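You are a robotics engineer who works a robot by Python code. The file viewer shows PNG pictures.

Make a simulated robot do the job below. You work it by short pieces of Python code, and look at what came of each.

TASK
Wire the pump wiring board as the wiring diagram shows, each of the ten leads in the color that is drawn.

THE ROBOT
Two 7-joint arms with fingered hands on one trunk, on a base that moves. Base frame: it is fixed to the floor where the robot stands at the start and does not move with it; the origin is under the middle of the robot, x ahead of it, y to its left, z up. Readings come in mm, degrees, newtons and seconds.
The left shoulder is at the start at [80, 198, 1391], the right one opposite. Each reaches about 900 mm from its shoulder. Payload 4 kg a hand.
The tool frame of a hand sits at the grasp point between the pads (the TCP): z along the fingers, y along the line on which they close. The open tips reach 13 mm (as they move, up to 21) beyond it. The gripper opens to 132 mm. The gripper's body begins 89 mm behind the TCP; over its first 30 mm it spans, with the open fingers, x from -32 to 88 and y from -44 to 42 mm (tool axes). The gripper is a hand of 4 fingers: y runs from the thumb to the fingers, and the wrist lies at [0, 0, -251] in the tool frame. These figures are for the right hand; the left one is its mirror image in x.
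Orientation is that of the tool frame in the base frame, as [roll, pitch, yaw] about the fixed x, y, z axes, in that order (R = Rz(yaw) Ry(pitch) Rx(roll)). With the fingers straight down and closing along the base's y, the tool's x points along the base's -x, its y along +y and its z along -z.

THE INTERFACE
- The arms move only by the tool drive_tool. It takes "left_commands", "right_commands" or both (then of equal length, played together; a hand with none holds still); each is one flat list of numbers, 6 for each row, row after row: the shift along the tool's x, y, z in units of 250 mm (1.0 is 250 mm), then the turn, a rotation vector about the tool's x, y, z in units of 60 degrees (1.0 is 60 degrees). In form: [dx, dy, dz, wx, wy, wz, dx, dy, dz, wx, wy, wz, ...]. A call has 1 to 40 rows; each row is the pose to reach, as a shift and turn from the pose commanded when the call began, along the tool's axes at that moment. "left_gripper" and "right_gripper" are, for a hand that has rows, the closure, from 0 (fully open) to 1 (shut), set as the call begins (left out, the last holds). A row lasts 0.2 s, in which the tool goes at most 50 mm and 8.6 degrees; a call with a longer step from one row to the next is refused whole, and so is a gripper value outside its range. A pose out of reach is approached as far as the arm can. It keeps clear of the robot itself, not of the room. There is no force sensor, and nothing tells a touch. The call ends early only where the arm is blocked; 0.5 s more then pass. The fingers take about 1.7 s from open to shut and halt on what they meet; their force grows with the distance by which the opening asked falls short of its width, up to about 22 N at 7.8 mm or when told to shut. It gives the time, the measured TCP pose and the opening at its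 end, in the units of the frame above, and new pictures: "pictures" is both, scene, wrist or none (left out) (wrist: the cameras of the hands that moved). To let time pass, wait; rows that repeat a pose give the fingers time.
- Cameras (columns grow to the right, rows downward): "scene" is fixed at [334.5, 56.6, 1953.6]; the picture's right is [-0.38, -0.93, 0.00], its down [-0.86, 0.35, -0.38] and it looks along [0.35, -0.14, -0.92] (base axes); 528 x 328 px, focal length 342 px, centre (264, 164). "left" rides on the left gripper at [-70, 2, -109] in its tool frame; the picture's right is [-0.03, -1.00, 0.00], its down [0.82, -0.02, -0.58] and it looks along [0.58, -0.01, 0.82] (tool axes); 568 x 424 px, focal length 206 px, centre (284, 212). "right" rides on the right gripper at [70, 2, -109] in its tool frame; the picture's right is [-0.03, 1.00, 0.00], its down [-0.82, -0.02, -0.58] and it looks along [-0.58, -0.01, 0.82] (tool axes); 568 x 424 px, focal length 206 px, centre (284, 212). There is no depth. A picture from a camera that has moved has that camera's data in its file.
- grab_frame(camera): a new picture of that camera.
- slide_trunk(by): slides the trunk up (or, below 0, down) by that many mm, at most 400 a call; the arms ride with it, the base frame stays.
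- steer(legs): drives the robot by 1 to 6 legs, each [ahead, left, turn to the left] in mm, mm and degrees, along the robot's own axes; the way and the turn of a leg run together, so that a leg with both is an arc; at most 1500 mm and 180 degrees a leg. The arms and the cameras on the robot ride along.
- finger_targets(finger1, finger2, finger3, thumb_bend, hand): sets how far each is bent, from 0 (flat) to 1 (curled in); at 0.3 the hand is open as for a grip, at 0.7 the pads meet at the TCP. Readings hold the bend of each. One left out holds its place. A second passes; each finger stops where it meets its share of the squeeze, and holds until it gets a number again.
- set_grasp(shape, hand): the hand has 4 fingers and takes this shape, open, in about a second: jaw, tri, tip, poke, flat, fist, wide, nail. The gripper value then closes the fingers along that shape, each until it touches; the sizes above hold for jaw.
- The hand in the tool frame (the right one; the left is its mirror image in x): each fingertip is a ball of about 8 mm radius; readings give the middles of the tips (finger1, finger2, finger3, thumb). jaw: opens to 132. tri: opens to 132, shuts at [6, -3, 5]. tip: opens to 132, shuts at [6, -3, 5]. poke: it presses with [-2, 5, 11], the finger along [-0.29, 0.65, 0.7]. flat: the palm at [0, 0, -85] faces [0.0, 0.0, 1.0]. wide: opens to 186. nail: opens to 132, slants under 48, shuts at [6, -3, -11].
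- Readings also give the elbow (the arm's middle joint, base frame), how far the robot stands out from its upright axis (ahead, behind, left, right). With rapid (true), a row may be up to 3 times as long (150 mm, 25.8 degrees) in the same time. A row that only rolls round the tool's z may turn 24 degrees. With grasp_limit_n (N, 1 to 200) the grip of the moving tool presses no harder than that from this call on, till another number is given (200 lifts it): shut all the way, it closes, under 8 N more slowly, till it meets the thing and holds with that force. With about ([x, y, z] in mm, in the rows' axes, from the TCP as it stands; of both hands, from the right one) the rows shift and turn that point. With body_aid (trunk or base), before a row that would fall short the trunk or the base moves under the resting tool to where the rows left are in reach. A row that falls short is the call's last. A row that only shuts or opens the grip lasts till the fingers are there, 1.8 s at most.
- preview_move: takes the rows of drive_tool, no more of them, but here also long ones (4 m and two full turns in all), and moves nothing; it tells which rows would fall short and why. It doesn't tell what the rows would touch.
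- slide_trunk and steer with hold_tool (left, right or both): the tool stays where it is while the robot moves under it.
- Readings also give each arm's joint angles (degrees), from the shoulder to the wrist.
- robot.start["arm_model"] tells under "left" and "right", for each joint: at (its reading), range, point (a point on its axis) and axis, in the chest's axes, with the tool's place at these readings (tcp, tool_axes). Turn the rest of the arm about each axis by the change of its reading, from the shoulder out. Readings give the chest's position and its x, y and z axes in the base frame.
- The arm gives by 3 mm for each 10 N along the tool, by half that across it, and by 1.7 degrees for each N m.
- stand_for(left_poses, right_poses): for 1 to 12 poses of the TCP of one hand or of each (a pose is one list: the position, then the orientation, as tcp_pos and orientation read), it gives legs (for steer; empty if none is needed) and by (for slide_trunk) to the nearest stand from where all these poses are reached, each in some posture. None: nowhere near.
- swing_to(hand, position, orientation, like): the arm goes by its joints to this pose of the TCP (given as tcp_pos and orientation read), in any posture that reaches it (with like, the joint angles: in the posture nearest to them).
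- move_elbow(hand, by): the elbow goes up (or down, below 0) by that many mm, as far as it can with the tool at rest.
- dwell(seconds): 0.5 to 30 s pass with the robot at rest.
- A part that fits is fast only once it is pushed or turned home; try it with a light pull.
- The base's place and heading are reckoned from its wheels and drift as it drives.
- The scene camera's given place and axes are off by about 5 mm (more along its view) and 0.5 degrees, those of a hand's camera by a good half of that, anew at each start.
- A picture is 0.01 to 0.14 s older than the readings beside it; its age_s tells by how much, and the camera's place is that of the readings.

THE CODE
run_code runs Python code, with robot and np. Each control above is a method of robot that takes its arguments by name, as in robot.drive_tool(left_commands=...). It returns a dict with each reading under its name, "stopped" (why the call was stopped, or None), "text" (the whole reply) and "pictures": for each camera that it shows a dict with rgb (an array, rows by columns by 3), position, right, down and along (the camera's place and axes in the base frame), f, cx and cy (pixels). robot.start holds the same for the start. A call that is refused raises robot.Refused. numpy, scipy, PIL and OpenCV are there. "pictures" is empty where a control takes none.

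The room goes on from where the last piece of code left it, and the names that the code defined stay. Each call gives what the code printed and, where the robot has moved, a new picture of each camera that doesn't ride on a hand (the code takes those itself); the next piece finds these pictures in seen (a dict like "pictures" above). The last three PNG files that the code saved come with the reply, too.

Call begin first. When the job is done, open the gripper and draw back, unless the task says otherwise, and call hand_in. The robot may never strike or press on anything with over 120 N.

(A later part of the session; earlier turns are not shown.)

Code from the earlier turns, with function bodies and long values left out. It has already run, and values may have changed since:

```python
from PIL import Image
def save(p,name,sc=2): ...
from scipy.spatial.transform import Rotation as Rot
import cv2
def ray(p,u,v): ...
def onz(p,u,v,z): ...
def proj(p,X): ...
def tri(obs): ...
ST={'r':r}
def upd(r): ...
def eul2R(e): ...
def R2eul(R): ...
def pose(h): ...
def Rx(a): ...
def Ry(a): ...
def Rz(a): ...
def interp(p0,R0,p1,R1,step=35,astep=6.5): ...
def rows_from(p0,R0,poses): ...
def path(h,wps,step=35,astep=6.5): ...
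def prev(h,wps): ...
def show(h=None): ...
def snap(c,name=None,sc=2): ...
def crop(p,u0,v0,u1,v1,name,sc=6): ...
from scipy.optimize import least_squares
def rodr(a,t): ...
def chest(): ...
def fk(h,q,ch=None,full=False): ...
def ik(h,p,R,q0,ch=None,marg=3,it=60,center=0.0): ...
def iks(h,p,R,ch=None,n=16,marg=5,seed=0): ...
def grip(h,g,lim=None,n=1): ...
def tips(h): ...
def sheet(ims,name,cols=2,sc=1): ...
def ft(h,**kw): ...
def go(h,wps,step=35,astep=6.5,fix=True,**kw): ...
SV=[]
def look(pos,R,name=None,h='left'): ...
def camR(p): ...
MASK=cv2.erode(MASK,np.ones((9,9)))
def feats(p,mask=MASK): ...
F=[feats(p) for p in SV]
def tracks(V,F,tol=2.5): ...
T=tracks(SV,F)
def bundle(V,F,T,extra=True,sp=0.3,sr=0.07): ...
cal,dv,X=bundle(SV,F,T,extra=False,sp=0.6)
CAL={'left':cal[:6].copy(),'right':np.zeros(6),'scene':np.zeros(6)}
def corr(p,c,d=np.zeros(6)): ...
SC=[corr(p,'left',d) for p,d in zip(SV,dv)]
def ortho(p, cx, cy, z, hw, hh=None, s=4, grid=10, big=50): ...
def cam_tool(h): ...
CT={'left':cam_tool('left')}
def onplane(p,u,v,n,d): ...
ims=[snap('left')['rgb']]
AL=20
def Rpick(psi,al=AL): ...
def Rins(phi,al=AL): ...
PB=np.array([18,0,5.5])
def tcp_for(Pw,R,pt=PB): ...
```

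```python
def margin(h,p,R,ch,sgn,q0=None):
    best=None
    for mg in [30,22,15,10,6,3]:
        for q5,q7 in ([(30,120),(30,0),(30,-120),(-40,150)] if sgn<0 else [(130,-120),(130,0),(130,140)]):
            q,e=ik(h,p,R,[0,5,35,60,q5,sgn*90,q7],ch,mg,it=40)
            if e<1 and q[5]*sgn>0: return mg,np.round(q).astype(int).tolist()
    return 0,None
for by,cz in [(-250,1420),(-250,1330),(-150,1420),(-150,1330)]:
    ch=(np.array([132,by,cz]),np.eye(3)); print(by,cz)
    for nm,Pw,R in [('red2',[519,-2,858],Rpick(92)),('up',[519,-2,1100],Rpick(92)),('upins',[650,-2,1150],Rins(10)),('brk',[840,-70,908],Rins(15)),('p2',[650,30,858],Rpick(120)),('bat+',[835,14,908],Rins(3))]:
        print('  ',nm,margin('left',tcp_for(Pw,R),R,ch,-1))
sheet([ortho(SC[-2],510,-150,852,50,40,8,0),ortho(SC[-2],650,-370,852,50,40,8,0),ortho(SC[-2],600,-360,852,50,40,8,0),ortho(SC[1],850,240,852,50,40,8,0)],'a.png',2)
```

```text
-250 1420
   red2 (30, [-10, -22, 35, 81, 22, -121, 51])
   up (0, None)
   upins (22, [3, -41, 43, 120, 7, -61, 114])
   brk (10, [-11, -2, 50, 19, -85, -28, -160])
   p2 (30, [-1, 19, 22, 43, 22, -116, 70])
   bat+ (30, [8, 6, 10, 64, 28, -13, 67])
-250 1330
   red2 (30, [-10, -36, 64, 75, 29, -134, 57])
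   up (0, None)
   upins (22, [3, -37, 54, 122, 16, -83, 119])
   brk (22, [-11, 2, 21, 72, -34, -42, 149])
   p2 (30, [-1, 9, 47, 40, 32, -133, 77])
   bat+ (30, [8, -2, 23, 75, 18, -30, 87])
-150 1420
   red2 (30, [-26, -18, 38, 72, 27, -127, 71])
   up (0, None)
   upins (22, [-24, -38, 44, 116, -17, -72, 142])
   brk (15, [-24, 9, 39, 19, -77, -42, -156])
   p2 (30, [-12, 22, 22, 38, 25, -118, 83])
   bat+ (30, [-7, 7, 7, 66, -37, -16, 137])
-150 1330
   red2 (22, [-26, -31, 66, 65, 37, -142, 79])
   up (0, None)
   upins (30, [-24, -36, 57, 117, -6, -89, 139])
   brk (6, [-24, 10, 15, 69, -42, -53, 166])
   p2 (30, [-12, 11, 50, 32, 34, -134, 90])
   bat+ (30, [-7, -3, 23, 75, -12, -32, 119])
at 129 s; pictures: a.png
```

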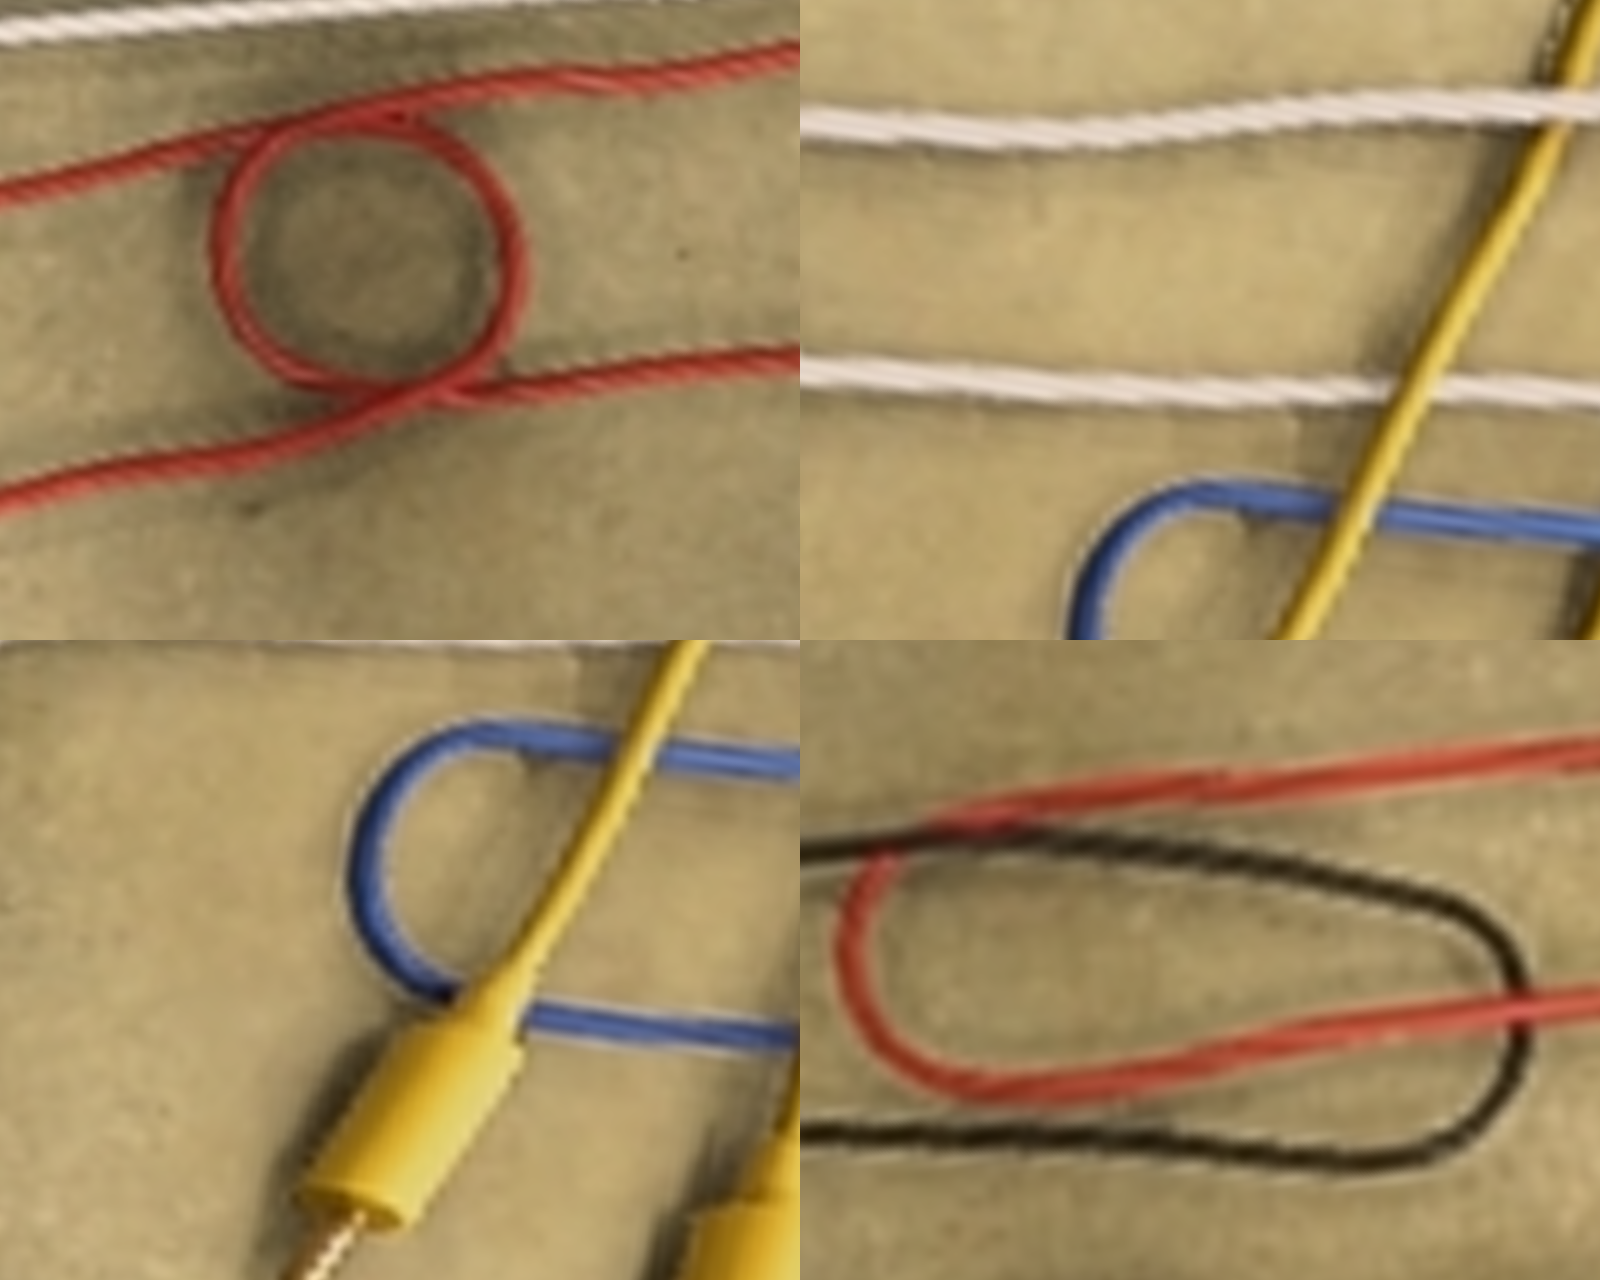

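```python
upd(robot.set_grasp(shape='wide',hand='left'))
r=upd(robot.steer(legs=[[0,-250,0]])); print(r['robot x, y, heading'],r['chest position'],r['stands out'])
ST['station']=1
w=[([480,-720,1100],Rz(-45)@Ry(120))]
print(prev('right',w)); go('right',w); show('right')
n0=len(SV)
for pos,R in [([600,-380,1000],Rz(-20)@Ry(145)),([760,-330,1000],Rz(-20)@Ry(140)),([720,-420,1000],Rz(-20)@Ry(135)),([740,-200,1000],Rz(0)@Ry(140))]:
    t=prev('left',[(pos,R)])
    if 'every row' not in t: print(pos,t[:250]); continue
    look(pos,R); show('left')
sheet([p['rgb'] for p in SV[n0:]],'a.png',2,1.5)
```

```text
[124.8, -254.3, -0.3] [128.2, -253.5, 1345.7] [505.0, 275.0, 328.0, 507.0]
every row is in reach
right fingertips at the last pose, as now bent (base frame): [[528.0, -662.0, 1082.0], [541.0, -675.0, 1114.0], [436.0, -780.0, 1114.0], [424.0, -767.0, 1083.0]]
STOPPED: stopped in row 4 (right hand): the arm was blocked (arm near the robot's body); the commanded pose is now the measured one
.8, 154.8, 87.9, 63.7]
right_elbow: [151.6, -405.4, 1046.7]
right joints allow a turn about the tool's z of: [110.0, -10.0]
trunk travel left (down, up): [-755.0, 85.0]
robot x, y, heading: [124.8, -254.2, -0.3]
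stands out: [461.0, 275.0, 330.0, 526.0]
chest position: [129.2, -251.6, 1345.2]
chest axes: [[1.0, -0.0046, -0.0013], [0.0046, 1.0, 0.0008], [0.0013, -0.0008, 1.0]]
stopped in row 4 (right hand): the arm was blocked (arm near the robot's body); the commanded pose is now the measured one
right [515.2, -698.5, 1073.5] [-179.8, 55.9, 141.5] gap 131.7 J [39.0, -39.3, 39.3, 129.8, 154.8, 87.9, 63.7] elb [151.6, -405.4, 1046.7]
pose err [-2.  -1.3 -2.2] 0.2 []
left [598.0, -381.3, 997.7] [-179.9, 34.9, 160.2] gap 184.7 J [-47.2, -4.7, 37.4, 93.0, 126.6, 114.9, -105.9] elb [280.1, -131.8, 1057.7]
left [758.5, -331.9, 1002.3] [-179.8, 39.8, 160.1] gap 184.7 J [-28.8, 11.9, 29.1, 78.3, 145.4, 95.5, -110.8] elb [356.9, -136.9, 1078.5]
pose err [ 4.1  2.5 -2.4] 0.5 []
left [725.3, -416.7, 999.5] [179.5, 45.2, 159.4] gap 184.7 J [-40.5, 12.9, 26.1, 77.3, 139.2, 87.4, -96.6] elb [336.5, -165.4, 1071.6]
left [740.1, -199.5, 997.7] [-180.0, 40.1, -179.8] gap 184.7 J [-21.2, -0.9, 34.4, 88.9, 134.6, 101.9, -103.5] elb [322.4, -97.4, 1059.0]
at 143 s; pictures: scene, a.png
```

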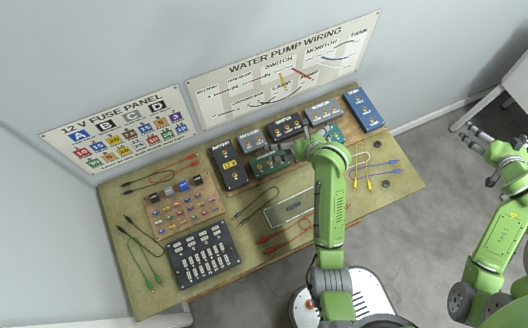

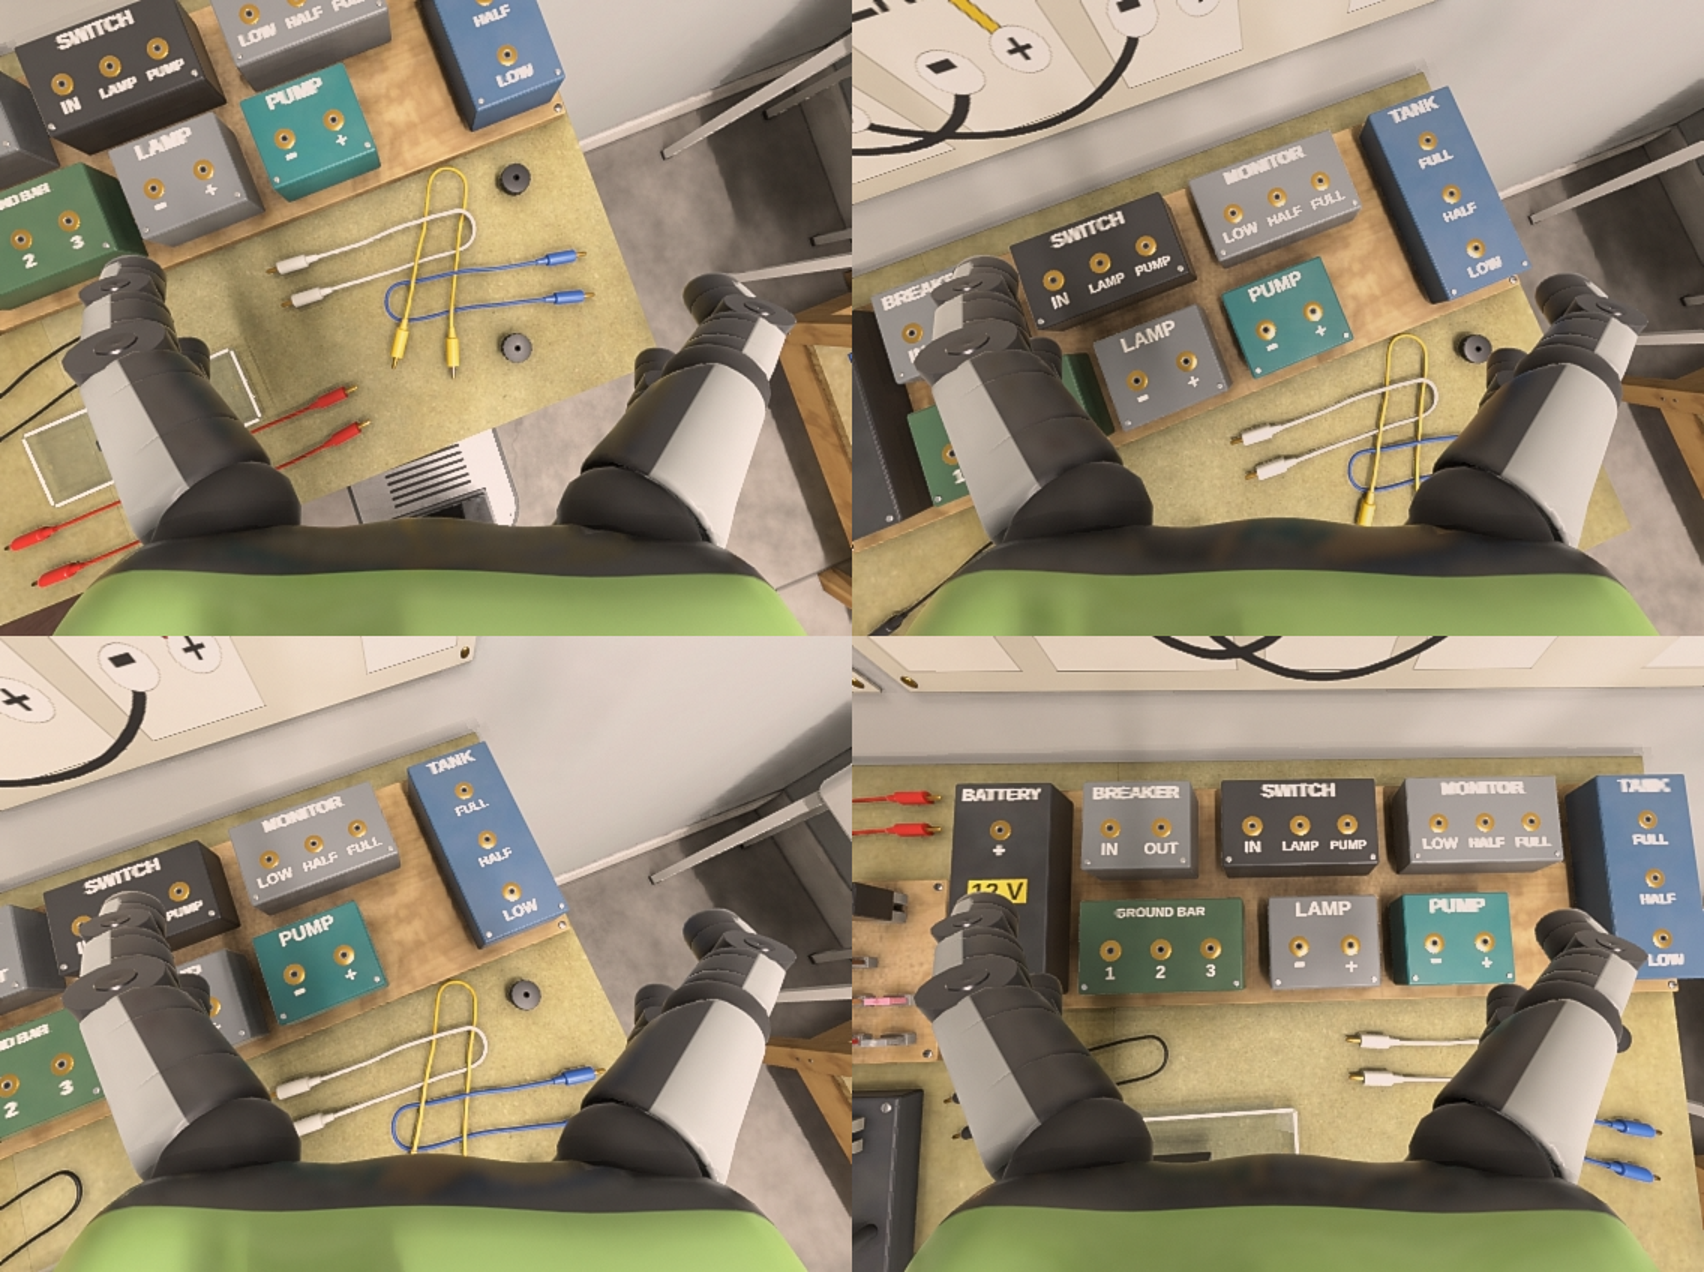

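```python
SC+= [corr(p,'left') for p in SV[len(SC):]]
ZS=891.0
SOCK0={'BAT+':(835.5,14.5),'BAT-':(745.5,10),'BIN':(840,-70),'BOUT':(842,-110),'SIN':(845.5,-181.5),'SLAMP':(847.5,-219.5),'SPUMP':(849.5,-257),'MLOW':(853.5,-331),'MHALF':(855.5,-369),'MFULL':(857.5,-407),'G1':(743.3,-77),'G2':(745.3,-115),'G3':(747.3,-153),'L-':(751,-220),'L+':(753,-260),'P-':(756,-326),'P+':(758,-366)}
for nm,uv in [('TFULL',(1428-852,141)),('THALF',(1451-852,194)),('TLOW',(1476-852,248))]:
    SOCK0[nm]=tuple(onz(SC[-3],uv[0]/1.5,uv[1]/1.5,ZS)[:2]); print(nm,SOCK0[nm])
def findsock(p,xy,z=ZS,search=7,s=5):
    hw=search+9
    im=ortho(p,xy[0],xy[1],z,hw,hw,s,0).astype(np.float32)
    g=im[...,0]*0.6+im[...,1]*0.4
    n=int(8*s); yy,xx=np.mgrid[-n:n+1,-n:n+1]/s; rr=np.hypot(xx,yy)
    tpl=(1/(1+np.exp(-(rr-2.3)/0.35))).astype(np.float32); msk=(rr<5.5).astype(np.float32)
    tpl0=(tpl-(tpl*msk).sum()/msk.sum())*msk
    c=cv2.matchTemplate(g,tpl0,cv2.TM_CCORR)/ (tpl0**2).sum()
    gold=cv2.matchTemplate(im[...,0]-im[...,2],(((rr>4)&(rr<7.5))/((rr>4)&(rr<7.5)).sum()).astype(np.float32),cv2.TM_CCORR)
    sc=c*(gold>35)
    i,j=np.unravel_index(np.argmax(sc),c.shape)
    if not(0<i<c.shape[0]-1 and 0<j<c.shape[1]-1) or sc[i,j]<60: return None
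    di=0.5*(c[i-1,j]-c[i+1,j])/(c[i-1,j]-2*c[i,j]+c[i+1,j]); dj=0.5*(c[i,j-1]-c[i,j+1])/(c[i,j-1]-2*c[i,j]+c[i,j+1])
    return np.array([xy[0]+hw-(i+di+n+0.5)/s,xy[1]+hw-(j+dj+n+0.5)/s,z])
def visible(p,Xw,mask=MASK):
    if (np.array(Xw)-p['position'])@p['along']<20: return False
    u,v=proj(p,Xw); return 10<u<558 and 10<v<414 and mask[int(v),int(u)]>0
OBS={}
for nm,xy in SOCK0.items():
    for i,p in enumerate(SC):
        if visible(p,[*xy,ZS]):
            c=findsock(p,xy,search=9)
            if c is not None: OBS[nm,i]=proj(p,c)
for st in [0,1]:
    for nm in SOCK0:
        o=[(SC[i],*OBS[nm,i]) for i in range(len(SC)) if (nm,i) in OBS and SV[i]['station']==st]
        if len(o)>=2:
            Xs,res=tri(o); print(st,nm,len(o),Xs,np.abs(res).max())
```

```text
TFULL (np.float64(861.3142799658482), np.float64(-499.9724644706489))
THALF (np.float64(812.9963880100777), np.float64(-501.7480246837083))
TLOW (np.float64(764.5816179121283), np.float64(-504.7270325624487))
0 BAT+ 6 [835.68  14.55 890.01] 0.2
0 BAT- 9 [745.77   9.79 890.22] 0.3
0 BIN 6 [840.17 -70.32 889.88] 0.1
0 BOUT 5 [ 842.27 -110.34  889.77] 0.1
0 SIN 4 [ 846.13 -182.44  889.42] 0.1
0 SLAMP 4 [ 848.19 -220.47  889.28] 0.1
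0 SPUMP 4 [ 850.4  -258.86  888.93] 0.2
0 MLOW 5 [ 854.34 -333.01  889.02] 0.1
0 MHALF 4 [ 856.45 -371.76  888.62] 0.1
0 G1 8 [743.26 -77.47 889.94] 0.4
0 G2 6 [ 745.3  -115.45  889.51] 0.1
0 G3 6 [ 747.29 -153.44  889.31] 0.1
0 L- 3 [ 750.87 -221.64  888.87] 0.1
0 L+ 3 [ 752.93 -261.32  889.36] 0.1
0 P- 3 [ 756.36 -327.54  889.22] 0.1
0 P+ 3 [ 758.4  -367.1   889.68] 0.1
1 BIN 2 [841.14 -66.48 889.24] 0.3
1 SIN 3 [ 846.25 -179.05  890.32] 0.5
1 SLAMP 3 [ 848.05 -216.94  890.3 ] 0.5
1 SPUMP 4 [ 850.17 -254.84  890.  ] 0.6
1 MLOW 3 [ 853.98 -328.64  889.49] 0.5
1 MHALF 3 [ 855.85 -366.62  889.4 ] 0.5
1 MFULL 3 [ 857.78 -404.7   889.39] 0.5
1 G2 2 [ 746.46 -111.75  889.84] 0.3
1 G3 3 [ 748.28 -149.93  890.03] 0.5
1 L- 3 [ 751.29 -217.78  890.4 ] 0.6
1 L+ 3 [ 753.21 -257.7   890.29] 0.6
1 P- 4 [ 756.62 -323.48  889.87] 0.7
1 P+ 4 [ 758.57 -363.37  889.79] 0.7
1 TFULL 3 [ 862.64 -501.72  889.25] 0.6
1 THALF 3 [ 813.64 -504.2   888.94] 0.6
1 TLOW 4 [ 764.51 -505.55  890.34] 0.6
at 143 s; pictures: none, as the robot has not moved
```

```python
# nominal mount from averaging
mp=np.mean([p['tool'][1].T@(np.array(p['position'])-p['tool'][0]) for p in SV],0)
mR=Rot.from_matrix([p['tool'][1].T@Rot.from_matrix(camR(p)).as_matrix() for p in SV]).mean().as_matrix()
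print(mp,mR.T)
mp=np.array([-70.,2,-109])
MP=mp+mR@CAL['left'][:3]; MR=mR@Rot.from_rotvec(np.radians(CAL['left'][3:])).as_matrix(); print(MP)
def toolcam(p): return dict(rgb=p['rgb'],position=MP,right=MR[:,0],down=MR[:,1],along=MR[:,2],f=p['f'],cx=284,cy=212)
def tool_of(q):
    R=camR(q)@MR.T; return q['position']-R@MP,R
BUV={'BAT+':(0,0),'BAT-':(0,-90),'BIN':(85,0),'BOUT':(125,0),'SIN':(197,0),'SLAMP':(235,0),'SPUMP':(273,0),'MLOW':(347,0),'MHALF':(385,0),'MFULL':(423,0),'TFULL':(520,0),'G1':(87,-97),'G2':(125,-97),'G3':(163,-97),'L-':(231,-97),'L+':(271,-97),'P-':(337,-97),'P+':(377,-97),'THALF':(520,-48.5),'TLOW':(520,-97)}
def bw(uv,B): 
    a=np.radians(B[2]); return np.array([B[0]+uv[0]*np.sin(a)+uv[1]*np.cos(a),B[1]-uv[0]*np.cos(a)+uv[1]*np.sin(a),ZS])
ZS=890.0
names=list(BUV)
def res(x):
    uv=x[:40].reshape(20,2); Bs=x[40:46].reshape(2,3); dv=x[46:].reshape(-1,6); out=[]
    cams=[corr(p,'left',d) for p,d in zip(SV,dv)]
    for (nm,i),o in OBS.items(): out+=list((proj(cams[i],bw(uv[names.index(nm)],Bs[SV[i]['station']]))-o)/0.1)
    return np.r_[out,(dv/[.7,.7,.7,.1,.1,.1]).ravel(),(uv-np.array([BUV[n] for n in names])).ravel()/3,uv[0]*100]
s=least_squares(res,np.r_[np.array([BUV[n] for n in names]).ravel(),835.7,14.5,3,836,18,3,np.zeros(6*len(SV))],loss='soft_l1')
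print({n:tuple(np.round(v,1).tolist()) for n,v in zip(names,s.x[:40].reshape(20,2))}); print(s.x[40:46]); print(s.x[46:].reshape(-1,6).std(0),s.x[46:].reshape(-1,6).mean(0))
BFIT=dict(zip(names,s.x[:40].reshape(20,2))); ST['B']=s.x[43:46].copy()
```

```text
[ -69.38    0.83 -108.34] [[-0.03 -1.   -0.  ]
 [ 0.82 -0.02 -0.58]
 [ 0.58 -0.01  0.82]]
[ -73.12    3.39 -109.3 ]
{'BAT+': (0.0, -0.0), 'BAT-': (0.1, -90.0), 'BIN': (85.0, 0.0), 'BOUT': (125.0, 0.0), 'SIN': (196.9, -0.0), 'SLAMP': (234.8, -0.0), 'SPUMP': (272.8, -0.0), 'MLOW': (346.7, 0.2), 'MHALF': (384.7, 0.1), 'MFULL': (422.7, 0.2), 'TFULL': (519.6, 0.4), 'G1': (87.2, -97.0), 'G2': (125.2, -97.0), 'G3': (163.1, -97.0), 'L-': (231.0, -96.9), 'L+': (270.9, -96.9), 'P-': (336.8, -96.9), 'P+': (376.8, -96.8), 'THALF': (519.5, -48.7), 'TLOW': (519.6, -97.7)}
[835.49  14.89   2.95 836.93  17.54   2.79]
[0.66 0.5  0.31 0.04 0.05 0.05] [-0.1   0.01  0.1  -0.03 -0.   -0.01]
at 143 s; pictures: none, as the robot has not moved
```

```python
mp=np.array([-69.5,1.0,-108.5]); MP=mp+mR@CAL['left'][:3]
BUV['TLOW']=(520,-98); BUV['THALF']=(520,-49)
def SOCK(n): return bw(BUV[n],ST['B'])
def pinch_shape(h='left',b=0.61):
    upd(robot.set_grasp(shape='nail',hand=h)); grip(h,0.96); upd(robot.dwell(seconds=0.5))
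    ft(h,finger2=b,finger3=b); upd(robot.dwell(seconds=0.7)); tips(h)
go('left',[([640,-80,1080],Ry(140))])
pinch_shape()
R=Rpick(120); tp=tcp_for([540,0,1000],R)
q=margin('left',tp,R,chest(),-1); print(q)
try:
    r=upd(robot.swing_to(hand='left',position=tp.tolist(),orientation=R2eul(R).tolist(),like=q[1])); show('left')
except robot.Refused as e: print(e)
```

```text
pose err [-6.5  1.9 -0.3] 0.2 []
fingers 6.5 [0.73, 0.62, 0.62, 0.59] [[-17.8, 9.8, -11.7], [17.5, 22.2, 4.3], [17.6, -21.9, 4.9], [-18.3, -10.9, -10.2]]
(0, None)
it found no way there; nothing moved
at 151 s; pictures: scene
```

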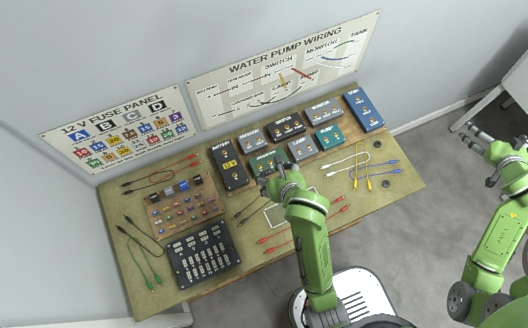

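```python
upd(robot.slide_trunk(by=60))
def swing(h,tp,R,sgn):
    q=margin(h,np.array(tp,float),R,chest(),sgn); print('like',q)
    if q[1] is None: return
    try:
        r=upd(robot.swing_to(hand=h,position=[float(x) for x in tp],orientation=R2eul(R).tolist(),like=q[1])); show(h)
    except robot.Refused as e: print(e)
swing('left',[630,-60,1110],Ry(135),-1)
R=Rpick(92); w=[(tcp_for([520,-10,960],Rpick(120,10)),Rpick(120,10)),(tcp_for([483,-10,900],R),R)]
print(prev('left',w))
```

```text
like (30, [-1, -36, 54, 112, 31, -102, 123])
left [630.1, -59.5, 1108.6] [-179.9, 45.3, 179.9] gap 6.7 J [-1.1, -37.8, 55.3, 111.2, 30.1, -100.4, 122.1] elb [190.7, -52.4, 1125.6]
every row is in reach
left fingertips at the last pose, as now bent (base frame): [[494.0, -50.0, 905.0], [504.0, -10.0, 903.0], [460.0, -12.0, 903.0], [472.0, -51.0, 904.0]]
at 158 s; pictures: scene
```

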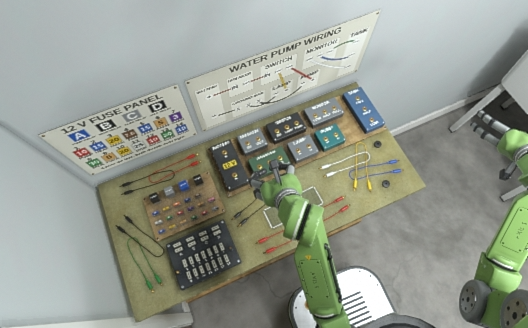

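```python
def nudge(h,dp=(0,0,0),dR=None,about=None,step=10,n=None,hold=0):
    """shift by dp (base frame); optional rotation dR (base frame) about tool point 'about'"""
    p0,R0=pose(h); dp=np.array(dp,float); rv=np.zeros(3) if dR is None else Rot.from_matrix(dR).as_rotvec()
    a=np.zeros(3) if about is None else np.array(about,float)
    n=n or max(1,int(np.ceil(max(np.linalg.norm(dp)/step,np.degrees(np.linalg.norm(rv))/4))))
    L=[]
    for i in range(1,n+1):
        Ri=Rot.from_rotvec(rv*i/n).as_matrix()@R0; L.append((p0+R0@a+dp*i/n-Ri@a,Ri))
    L+=[L[-1]]*hold
    r=upd(robot.drive_tool(**{h+'_commands':rows_from(p0,R0,L)}))
    return r
def settle(h,tp,R,tol=1.2,n=3):
    for i in range(n):
        p,Rc=pose(h); e=np.array(tp)-p; dR=R@Rc.T; ea=np.degrees(Rot.from_matrix(dR).magnitude())
        if np.linalg.norm(e)<tol and ea<0.6: break
        if np.linalg.norm(e)>25 or ea>8: print('settle: too far',e,ea); return False
        nudge(h,e,dR,hold=1)
    return True
def view(h='left'):
    p=snap(h); q=corr(p,h); q['tool']=pose(h); return q
def Pw(h='left'):
    p,R=pose(h); return p+R@PB
go('left',w); settle('left',*w[-1]); show('left')
q=view(); save(q,'a.png'); Image.fromarray(ortho(q,490,-10,855.3,50,45,9)).save('b.png'); print(Pw())
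```

```text
pose err [-2.56 -0.32  2.39] 0.6 []
left [484.4, -28.0, 899.0] [180.0, -19.7, 92.3] gap 6.7 J [-11.8, -33.7, 46.1, 88.2, 28.5, -132.0, 58.3] elb [186.4, -49.1, 1114.5]
[483.65  -9.21 899.89]
at 163 s; pictures: scene, a.png, b.png
```

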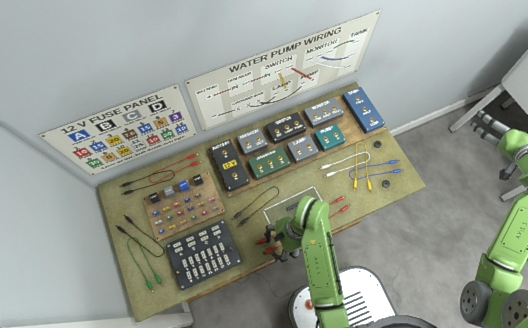

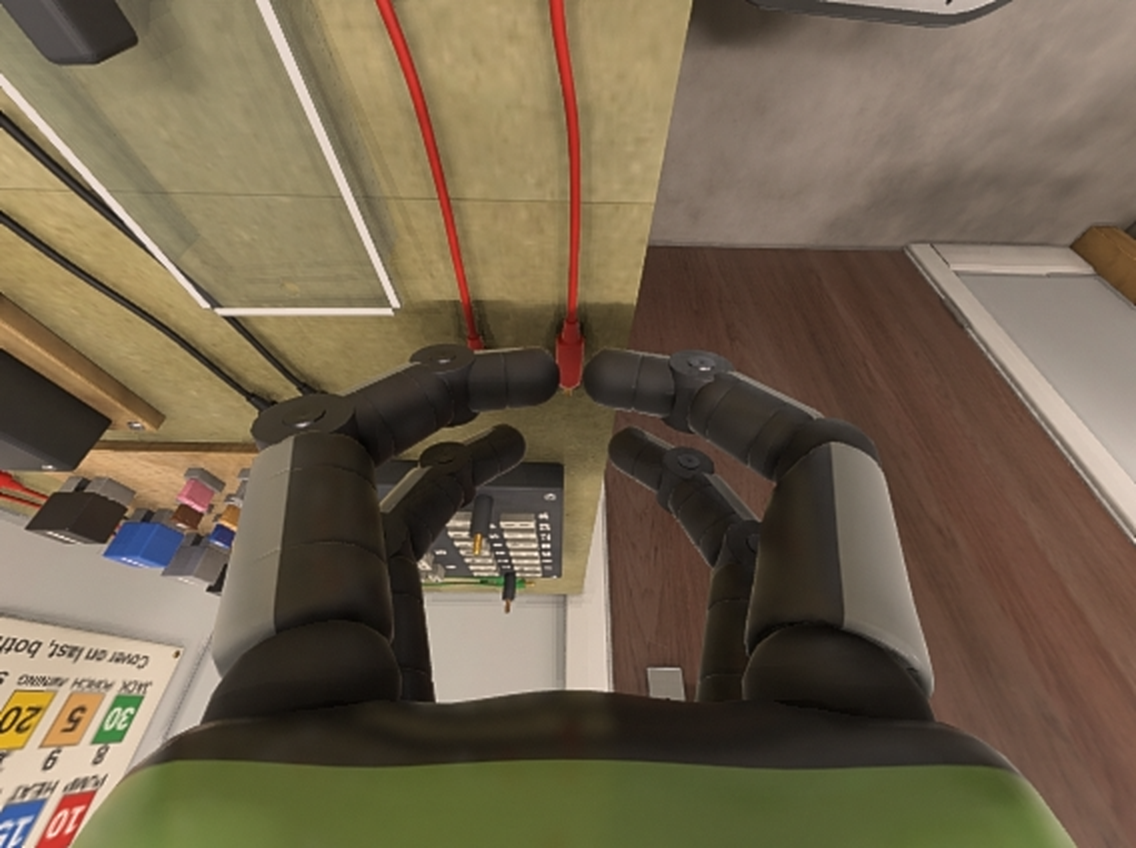

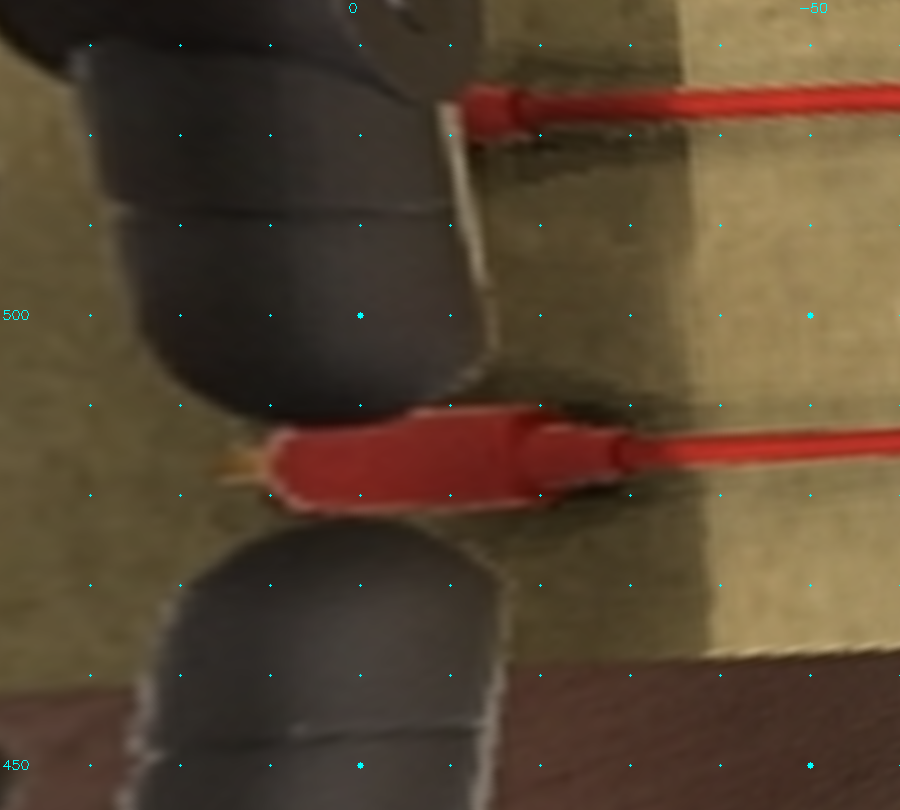

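```python
R=Rpick(92.5)
nudge('left',np.array([483.9,-11.5,871])-Pw()); settle('left',tcp_for([483.9,-11.5,871],R),R)
q=view(); crop(q,204,150,364,270,'a.png',6); Image.fromarray(ortho(q,490,-10,855.3,50,35,9)).save('b.png'); print(Pw())
```

```text
[484.31 -11.53 870.22]
at 165 s; pictures: scene, a.png, b.png
```

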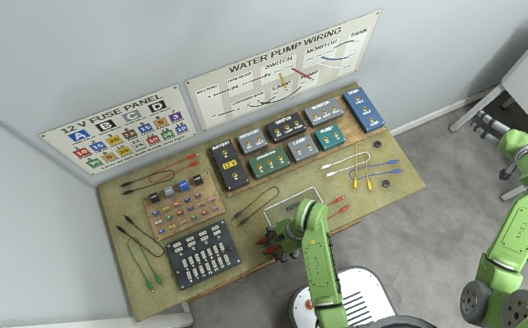

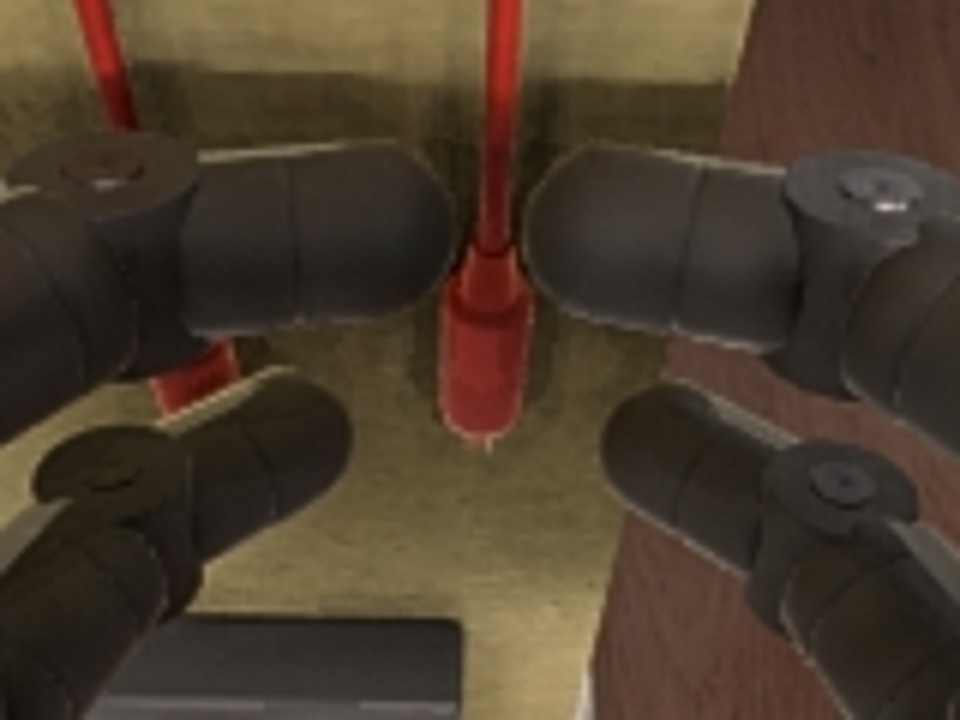

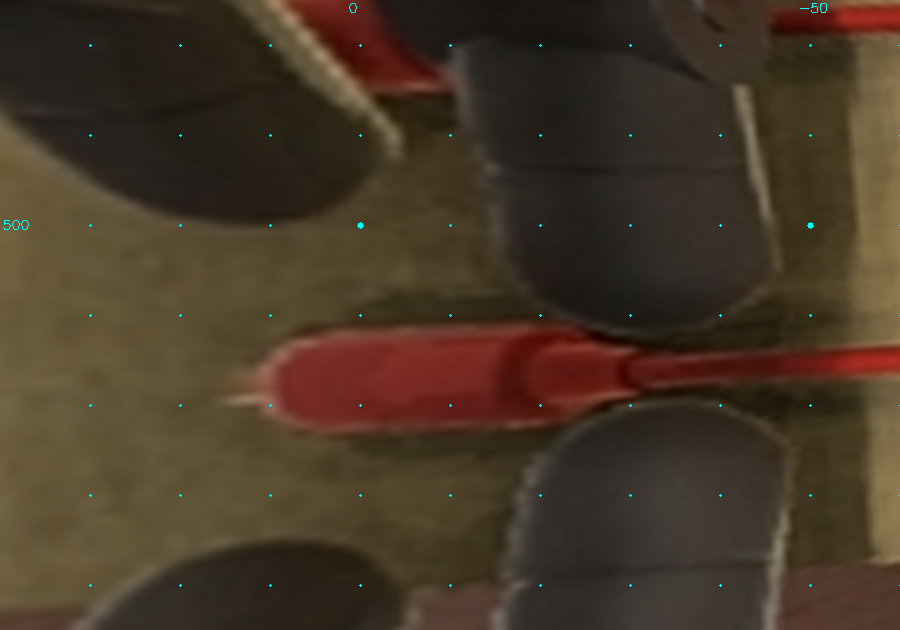

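```python
nudge('left',np.array([483.2,-11.5,858.3])-Pw(),step=5,hold=1); print(Pw())
ims=[]
def cr(q,box=(234,170,334,260),sc=7):
    im=Image.fromarray(np.asarray(q['rgb']).astype(np.uint8)).crop(box); return np.array(im.resize((im.width*sc,im.height*sc),Image.BICUBIC))
q=view(); ims.append(cr(q)); qa=q
r=ft('left',finger2=0.75,finger3=0.75); upd(robot.dwell(seconds=0.7)); tips('left'); print(Pw())
q=view(); ims.append(cr(q)); qb=q
nudge('left',[0,0,25],step=8,hold=1); tips('left')
q=view(); ims.append(cr(q)); qc=q
sheet(ims,'a.png',2)
```

```text
[483.22 -13.03 860.72]
fingers 6.6 [0.73, 0.74, 0.66, 0.59] [[-17.5, 11.3, -10.7], [18.1, 2.8, 0.1], [17.5, -15.4, 4.7], [-18.3, -10.9, -10.2]]
[483.4  -12.93 861.09]
fingers 6.6 [0.73, 0.75, 0.68, 0.59] [[-17.5, 11.3, -10.7], [17.9, 0.5, -1.1], [18.5, -11.9, 5.0], [-18.3, -10.9, -10.2]]
at 169 s; pictures: scene, a.png
```

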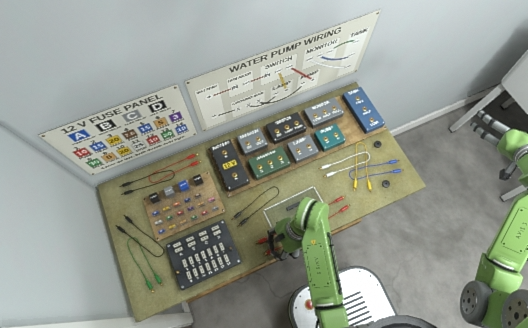

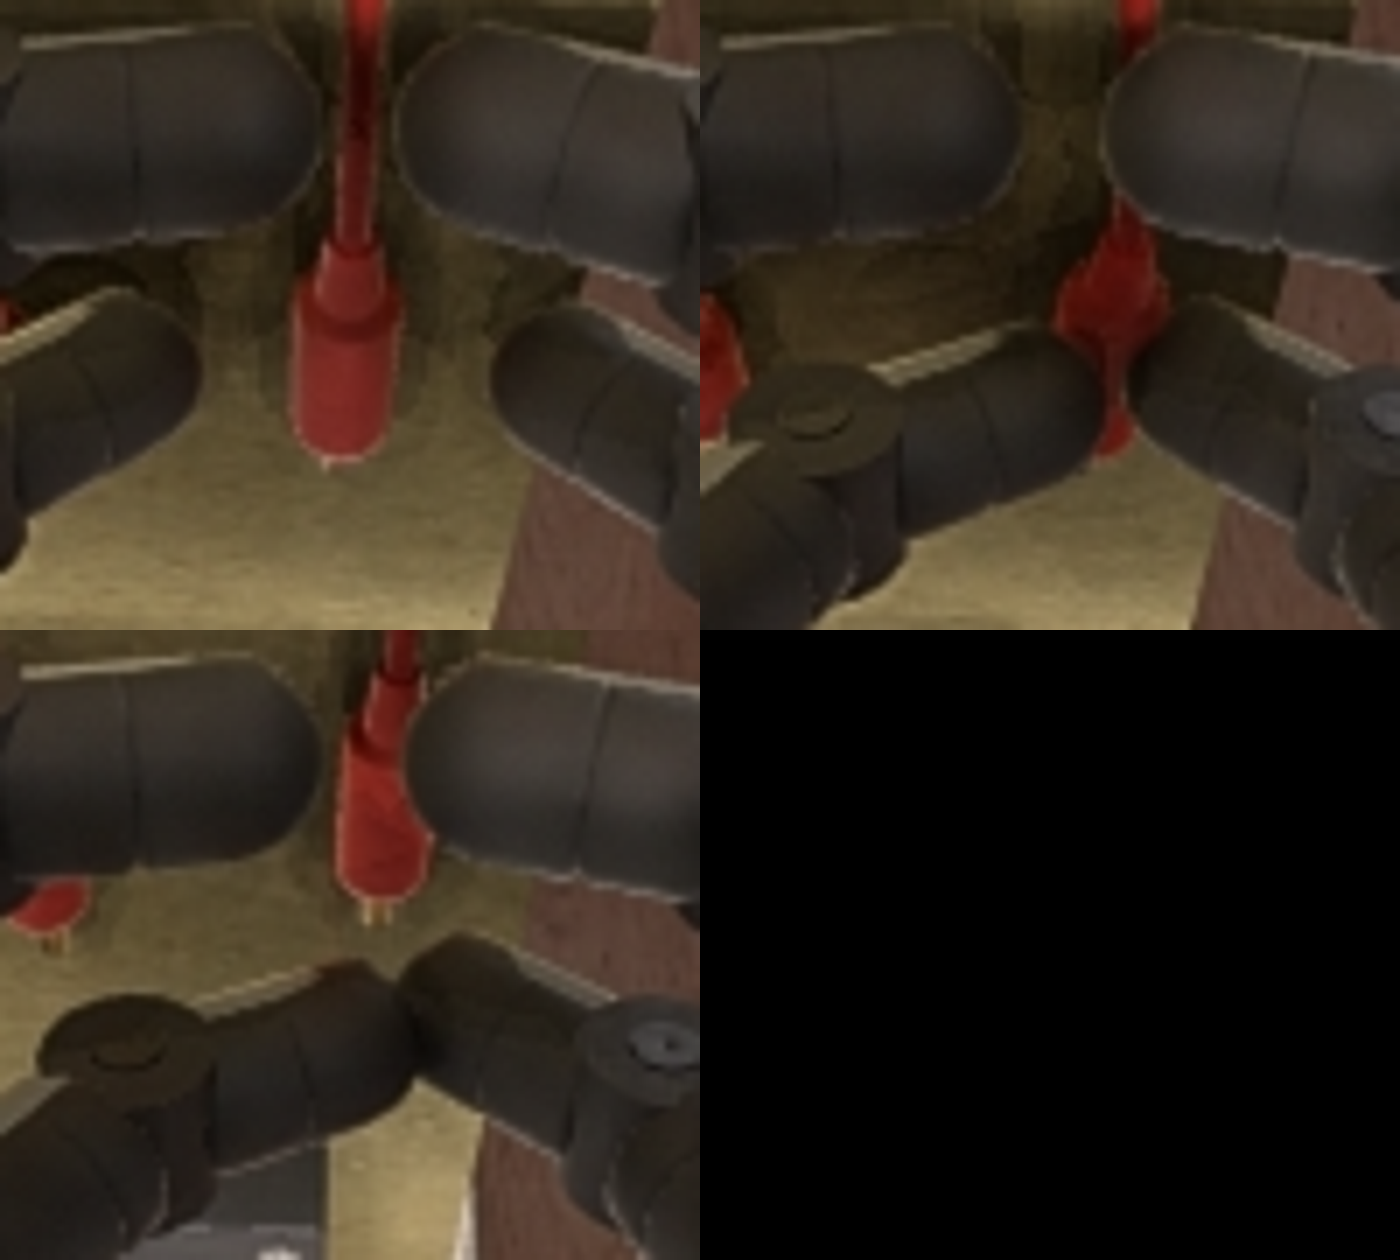

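```python
tc=toolcam(q)
for nm,uv,x in [('A DIP1',(220,179),-28),('A DIPt',(350,182.5),-28),('A PIP1',(151,208),-30),('B DIP',(222,229),9),('B DIP3',(344,230),9)]:
    print(nm,onplane(tc,*uv,[1,0,0],x))
ft('left',finger2=0.6,finger3=0.6); upd(robot.dwell(seconds=1)); tips('left')
nudge('left',np.array([480,-11.5,866])-Pw(),step=8,hold=1)
def gray(q): return cv2.cvtColor(np.asarray(q['rgb']).astype(np.uint8),cv2.COLOR_RGB2GRAY).astype(np.float32)
PR=[]
for i in range(10):
    q=view(); PR.append(q)
    r=ST['r']; print(i,Pw(),r['left_orientation'],np.array(r['left_fingertips'])[:,1:].ravel(), 'cam',q['position'])
    if i<9: nudge('left',[0,0,-1],hold=1)
sheet([cr(PR[i],(184,130,384,260),4) for i in (0,5,7,9)],'a.png',2)
nudge('left',[0,0,12],hold=1)
```

```text
A DIP1 [-28.    31.36 -20.1 ]
A DIPt [-28.   -30.51 -20.24]
A PIP1 [-30.    48.42 -48.15]
B DIP [  9.    37.49 -12.98]
B DIP3 [  9.   -37.07 -11.41]
fingers 6.3 [0.73, 0.6, 0.6, 0.56] [[-17.5, 11.3, -10.7], [17.7, 24.3, 4.7], [17.9, -24.3, 4.8], [-18.3, -10.9, -10.2]]
0 [478.22 -11.63 864.95] [179.9, -20.2, 92.7] [ 11.3 -10.7  24.3   4.7 -25.5   4.4 -10.9 -10.2] cam [ 486.44 -136.76  941.61]
1 [478.72 -11.93 864.52] [179.9, -20.1, 92.7] [ 11.3 -10.7  24.3   4.7 -25.5   4.4 -10.9 -10.2] cam [ 486.84 -136.97  941.31]
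2 [479.53 -10.63 862.82] [179.8, -20.1, 92.7] [ 11.3 -10.7  24.3   4.7 -25.5   4.4 -10.9 -10.2] cam [ 488.63 -137.67  941.01]
3 [480.63 -11.23 862.52] [179.8, -20.1, 92.7] [ 11.3 -10.7  24.3   4.7 -25.5   4.4 -10.9 -10.2] cam [ 489.43 -136.77  938.12]
4 [480.33 -11.03 862.12] [179.8, -20.1, 92.7] [ 11.3 -10.7  24.3   4.7 -25.5   4.4 -10.9 -10.2] cam [ 489.03 -136.57  937.72]
5 [480.33 -11.03 862.12] [179.8, -20.1, 92.7] [ 11.3 -10.7  24.3   4.7 -25.5   4.4 -10.9 -10.2] cam [ 489.03 -136.57  937.72]
6 [480.05 -11.12 861.29] [180.0, -20.0, 92.6] [ 11.3 -10.7  24.3   4.7 -25.5   4.4 -10.9 -10.2] cam [ 488.83 -136.07  935.51]
7 [480.28 -11.03 859.25] [179.7, -20.2, 92.6] [ 11.3 -10.7  24.3   4.7 -25.5   4.4 -10.9 -10.2] cam [ 489.43 -135.97  935.91]
8 [480.2  -11.13 859.39] [179.5, -20.3, 92.9] [ 11.3 -10.7  24.3   4.7 -25.5   4.4 -10.9 -10.2] cam [ 488.23 -137.27  934.31]
9 [480.5  -11.13 859.22] [179.5, -20.4, 92.9] [ 11.3 -10.7  24.3   4.7 -25.5   4.4 -10.9 -10.2] cam [ 488.63 -137.27  934.01]
at 178 s; pictures: scene, a.png
```

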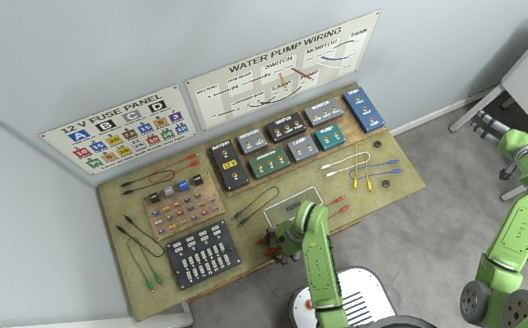

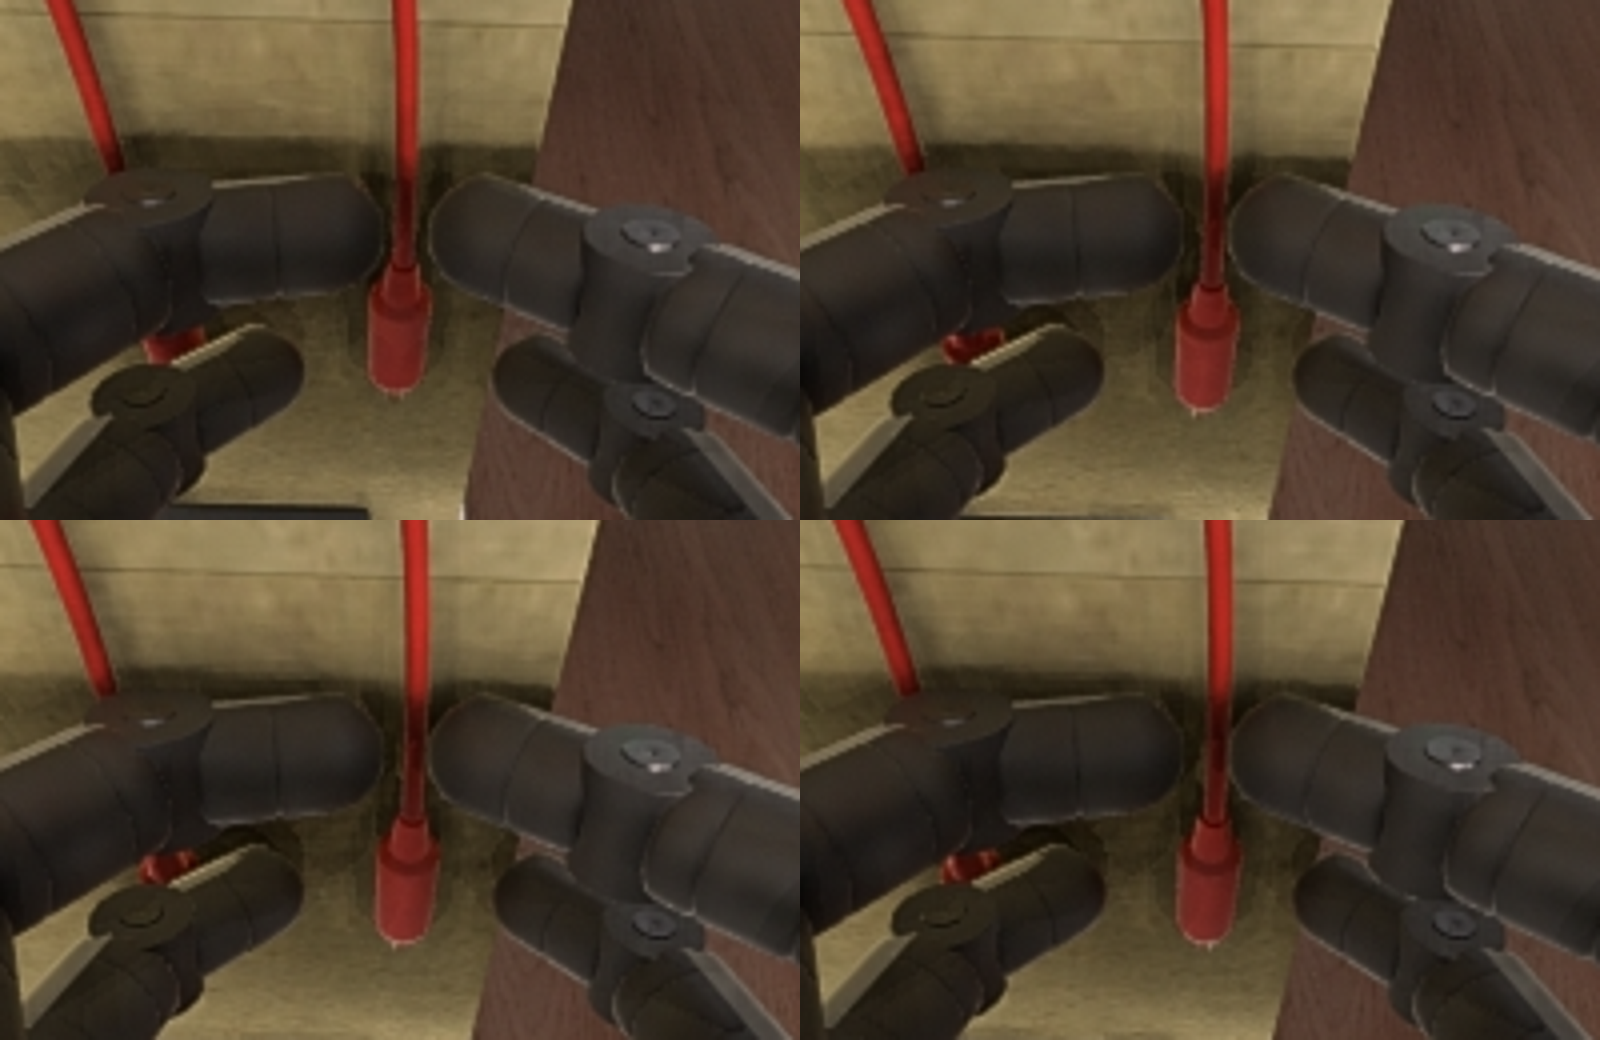

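```python
ft('left',finger2=0.63,finger3=0.63); upd(robot.dwell(seconds=0.5)); tips('left')
nudge('left',[0,0,0],hold=5); print(Pw())
q=view(); Image.fromarray(ortho(q,490,-10,855.8,50,35,9)).save('b.png')
```

```text
fingers 6.2 [0.73, 0.63, 0.63, 0.56] [[-17.5, 11.3, -10.7], [18.1, 18.9, 4.6], [18.9, -20.3, 5.6], [-18.3, -10.9, -10.2]]
[478.4  -11.33 868.02]
at 181 s; pictures: scene, b.png
```

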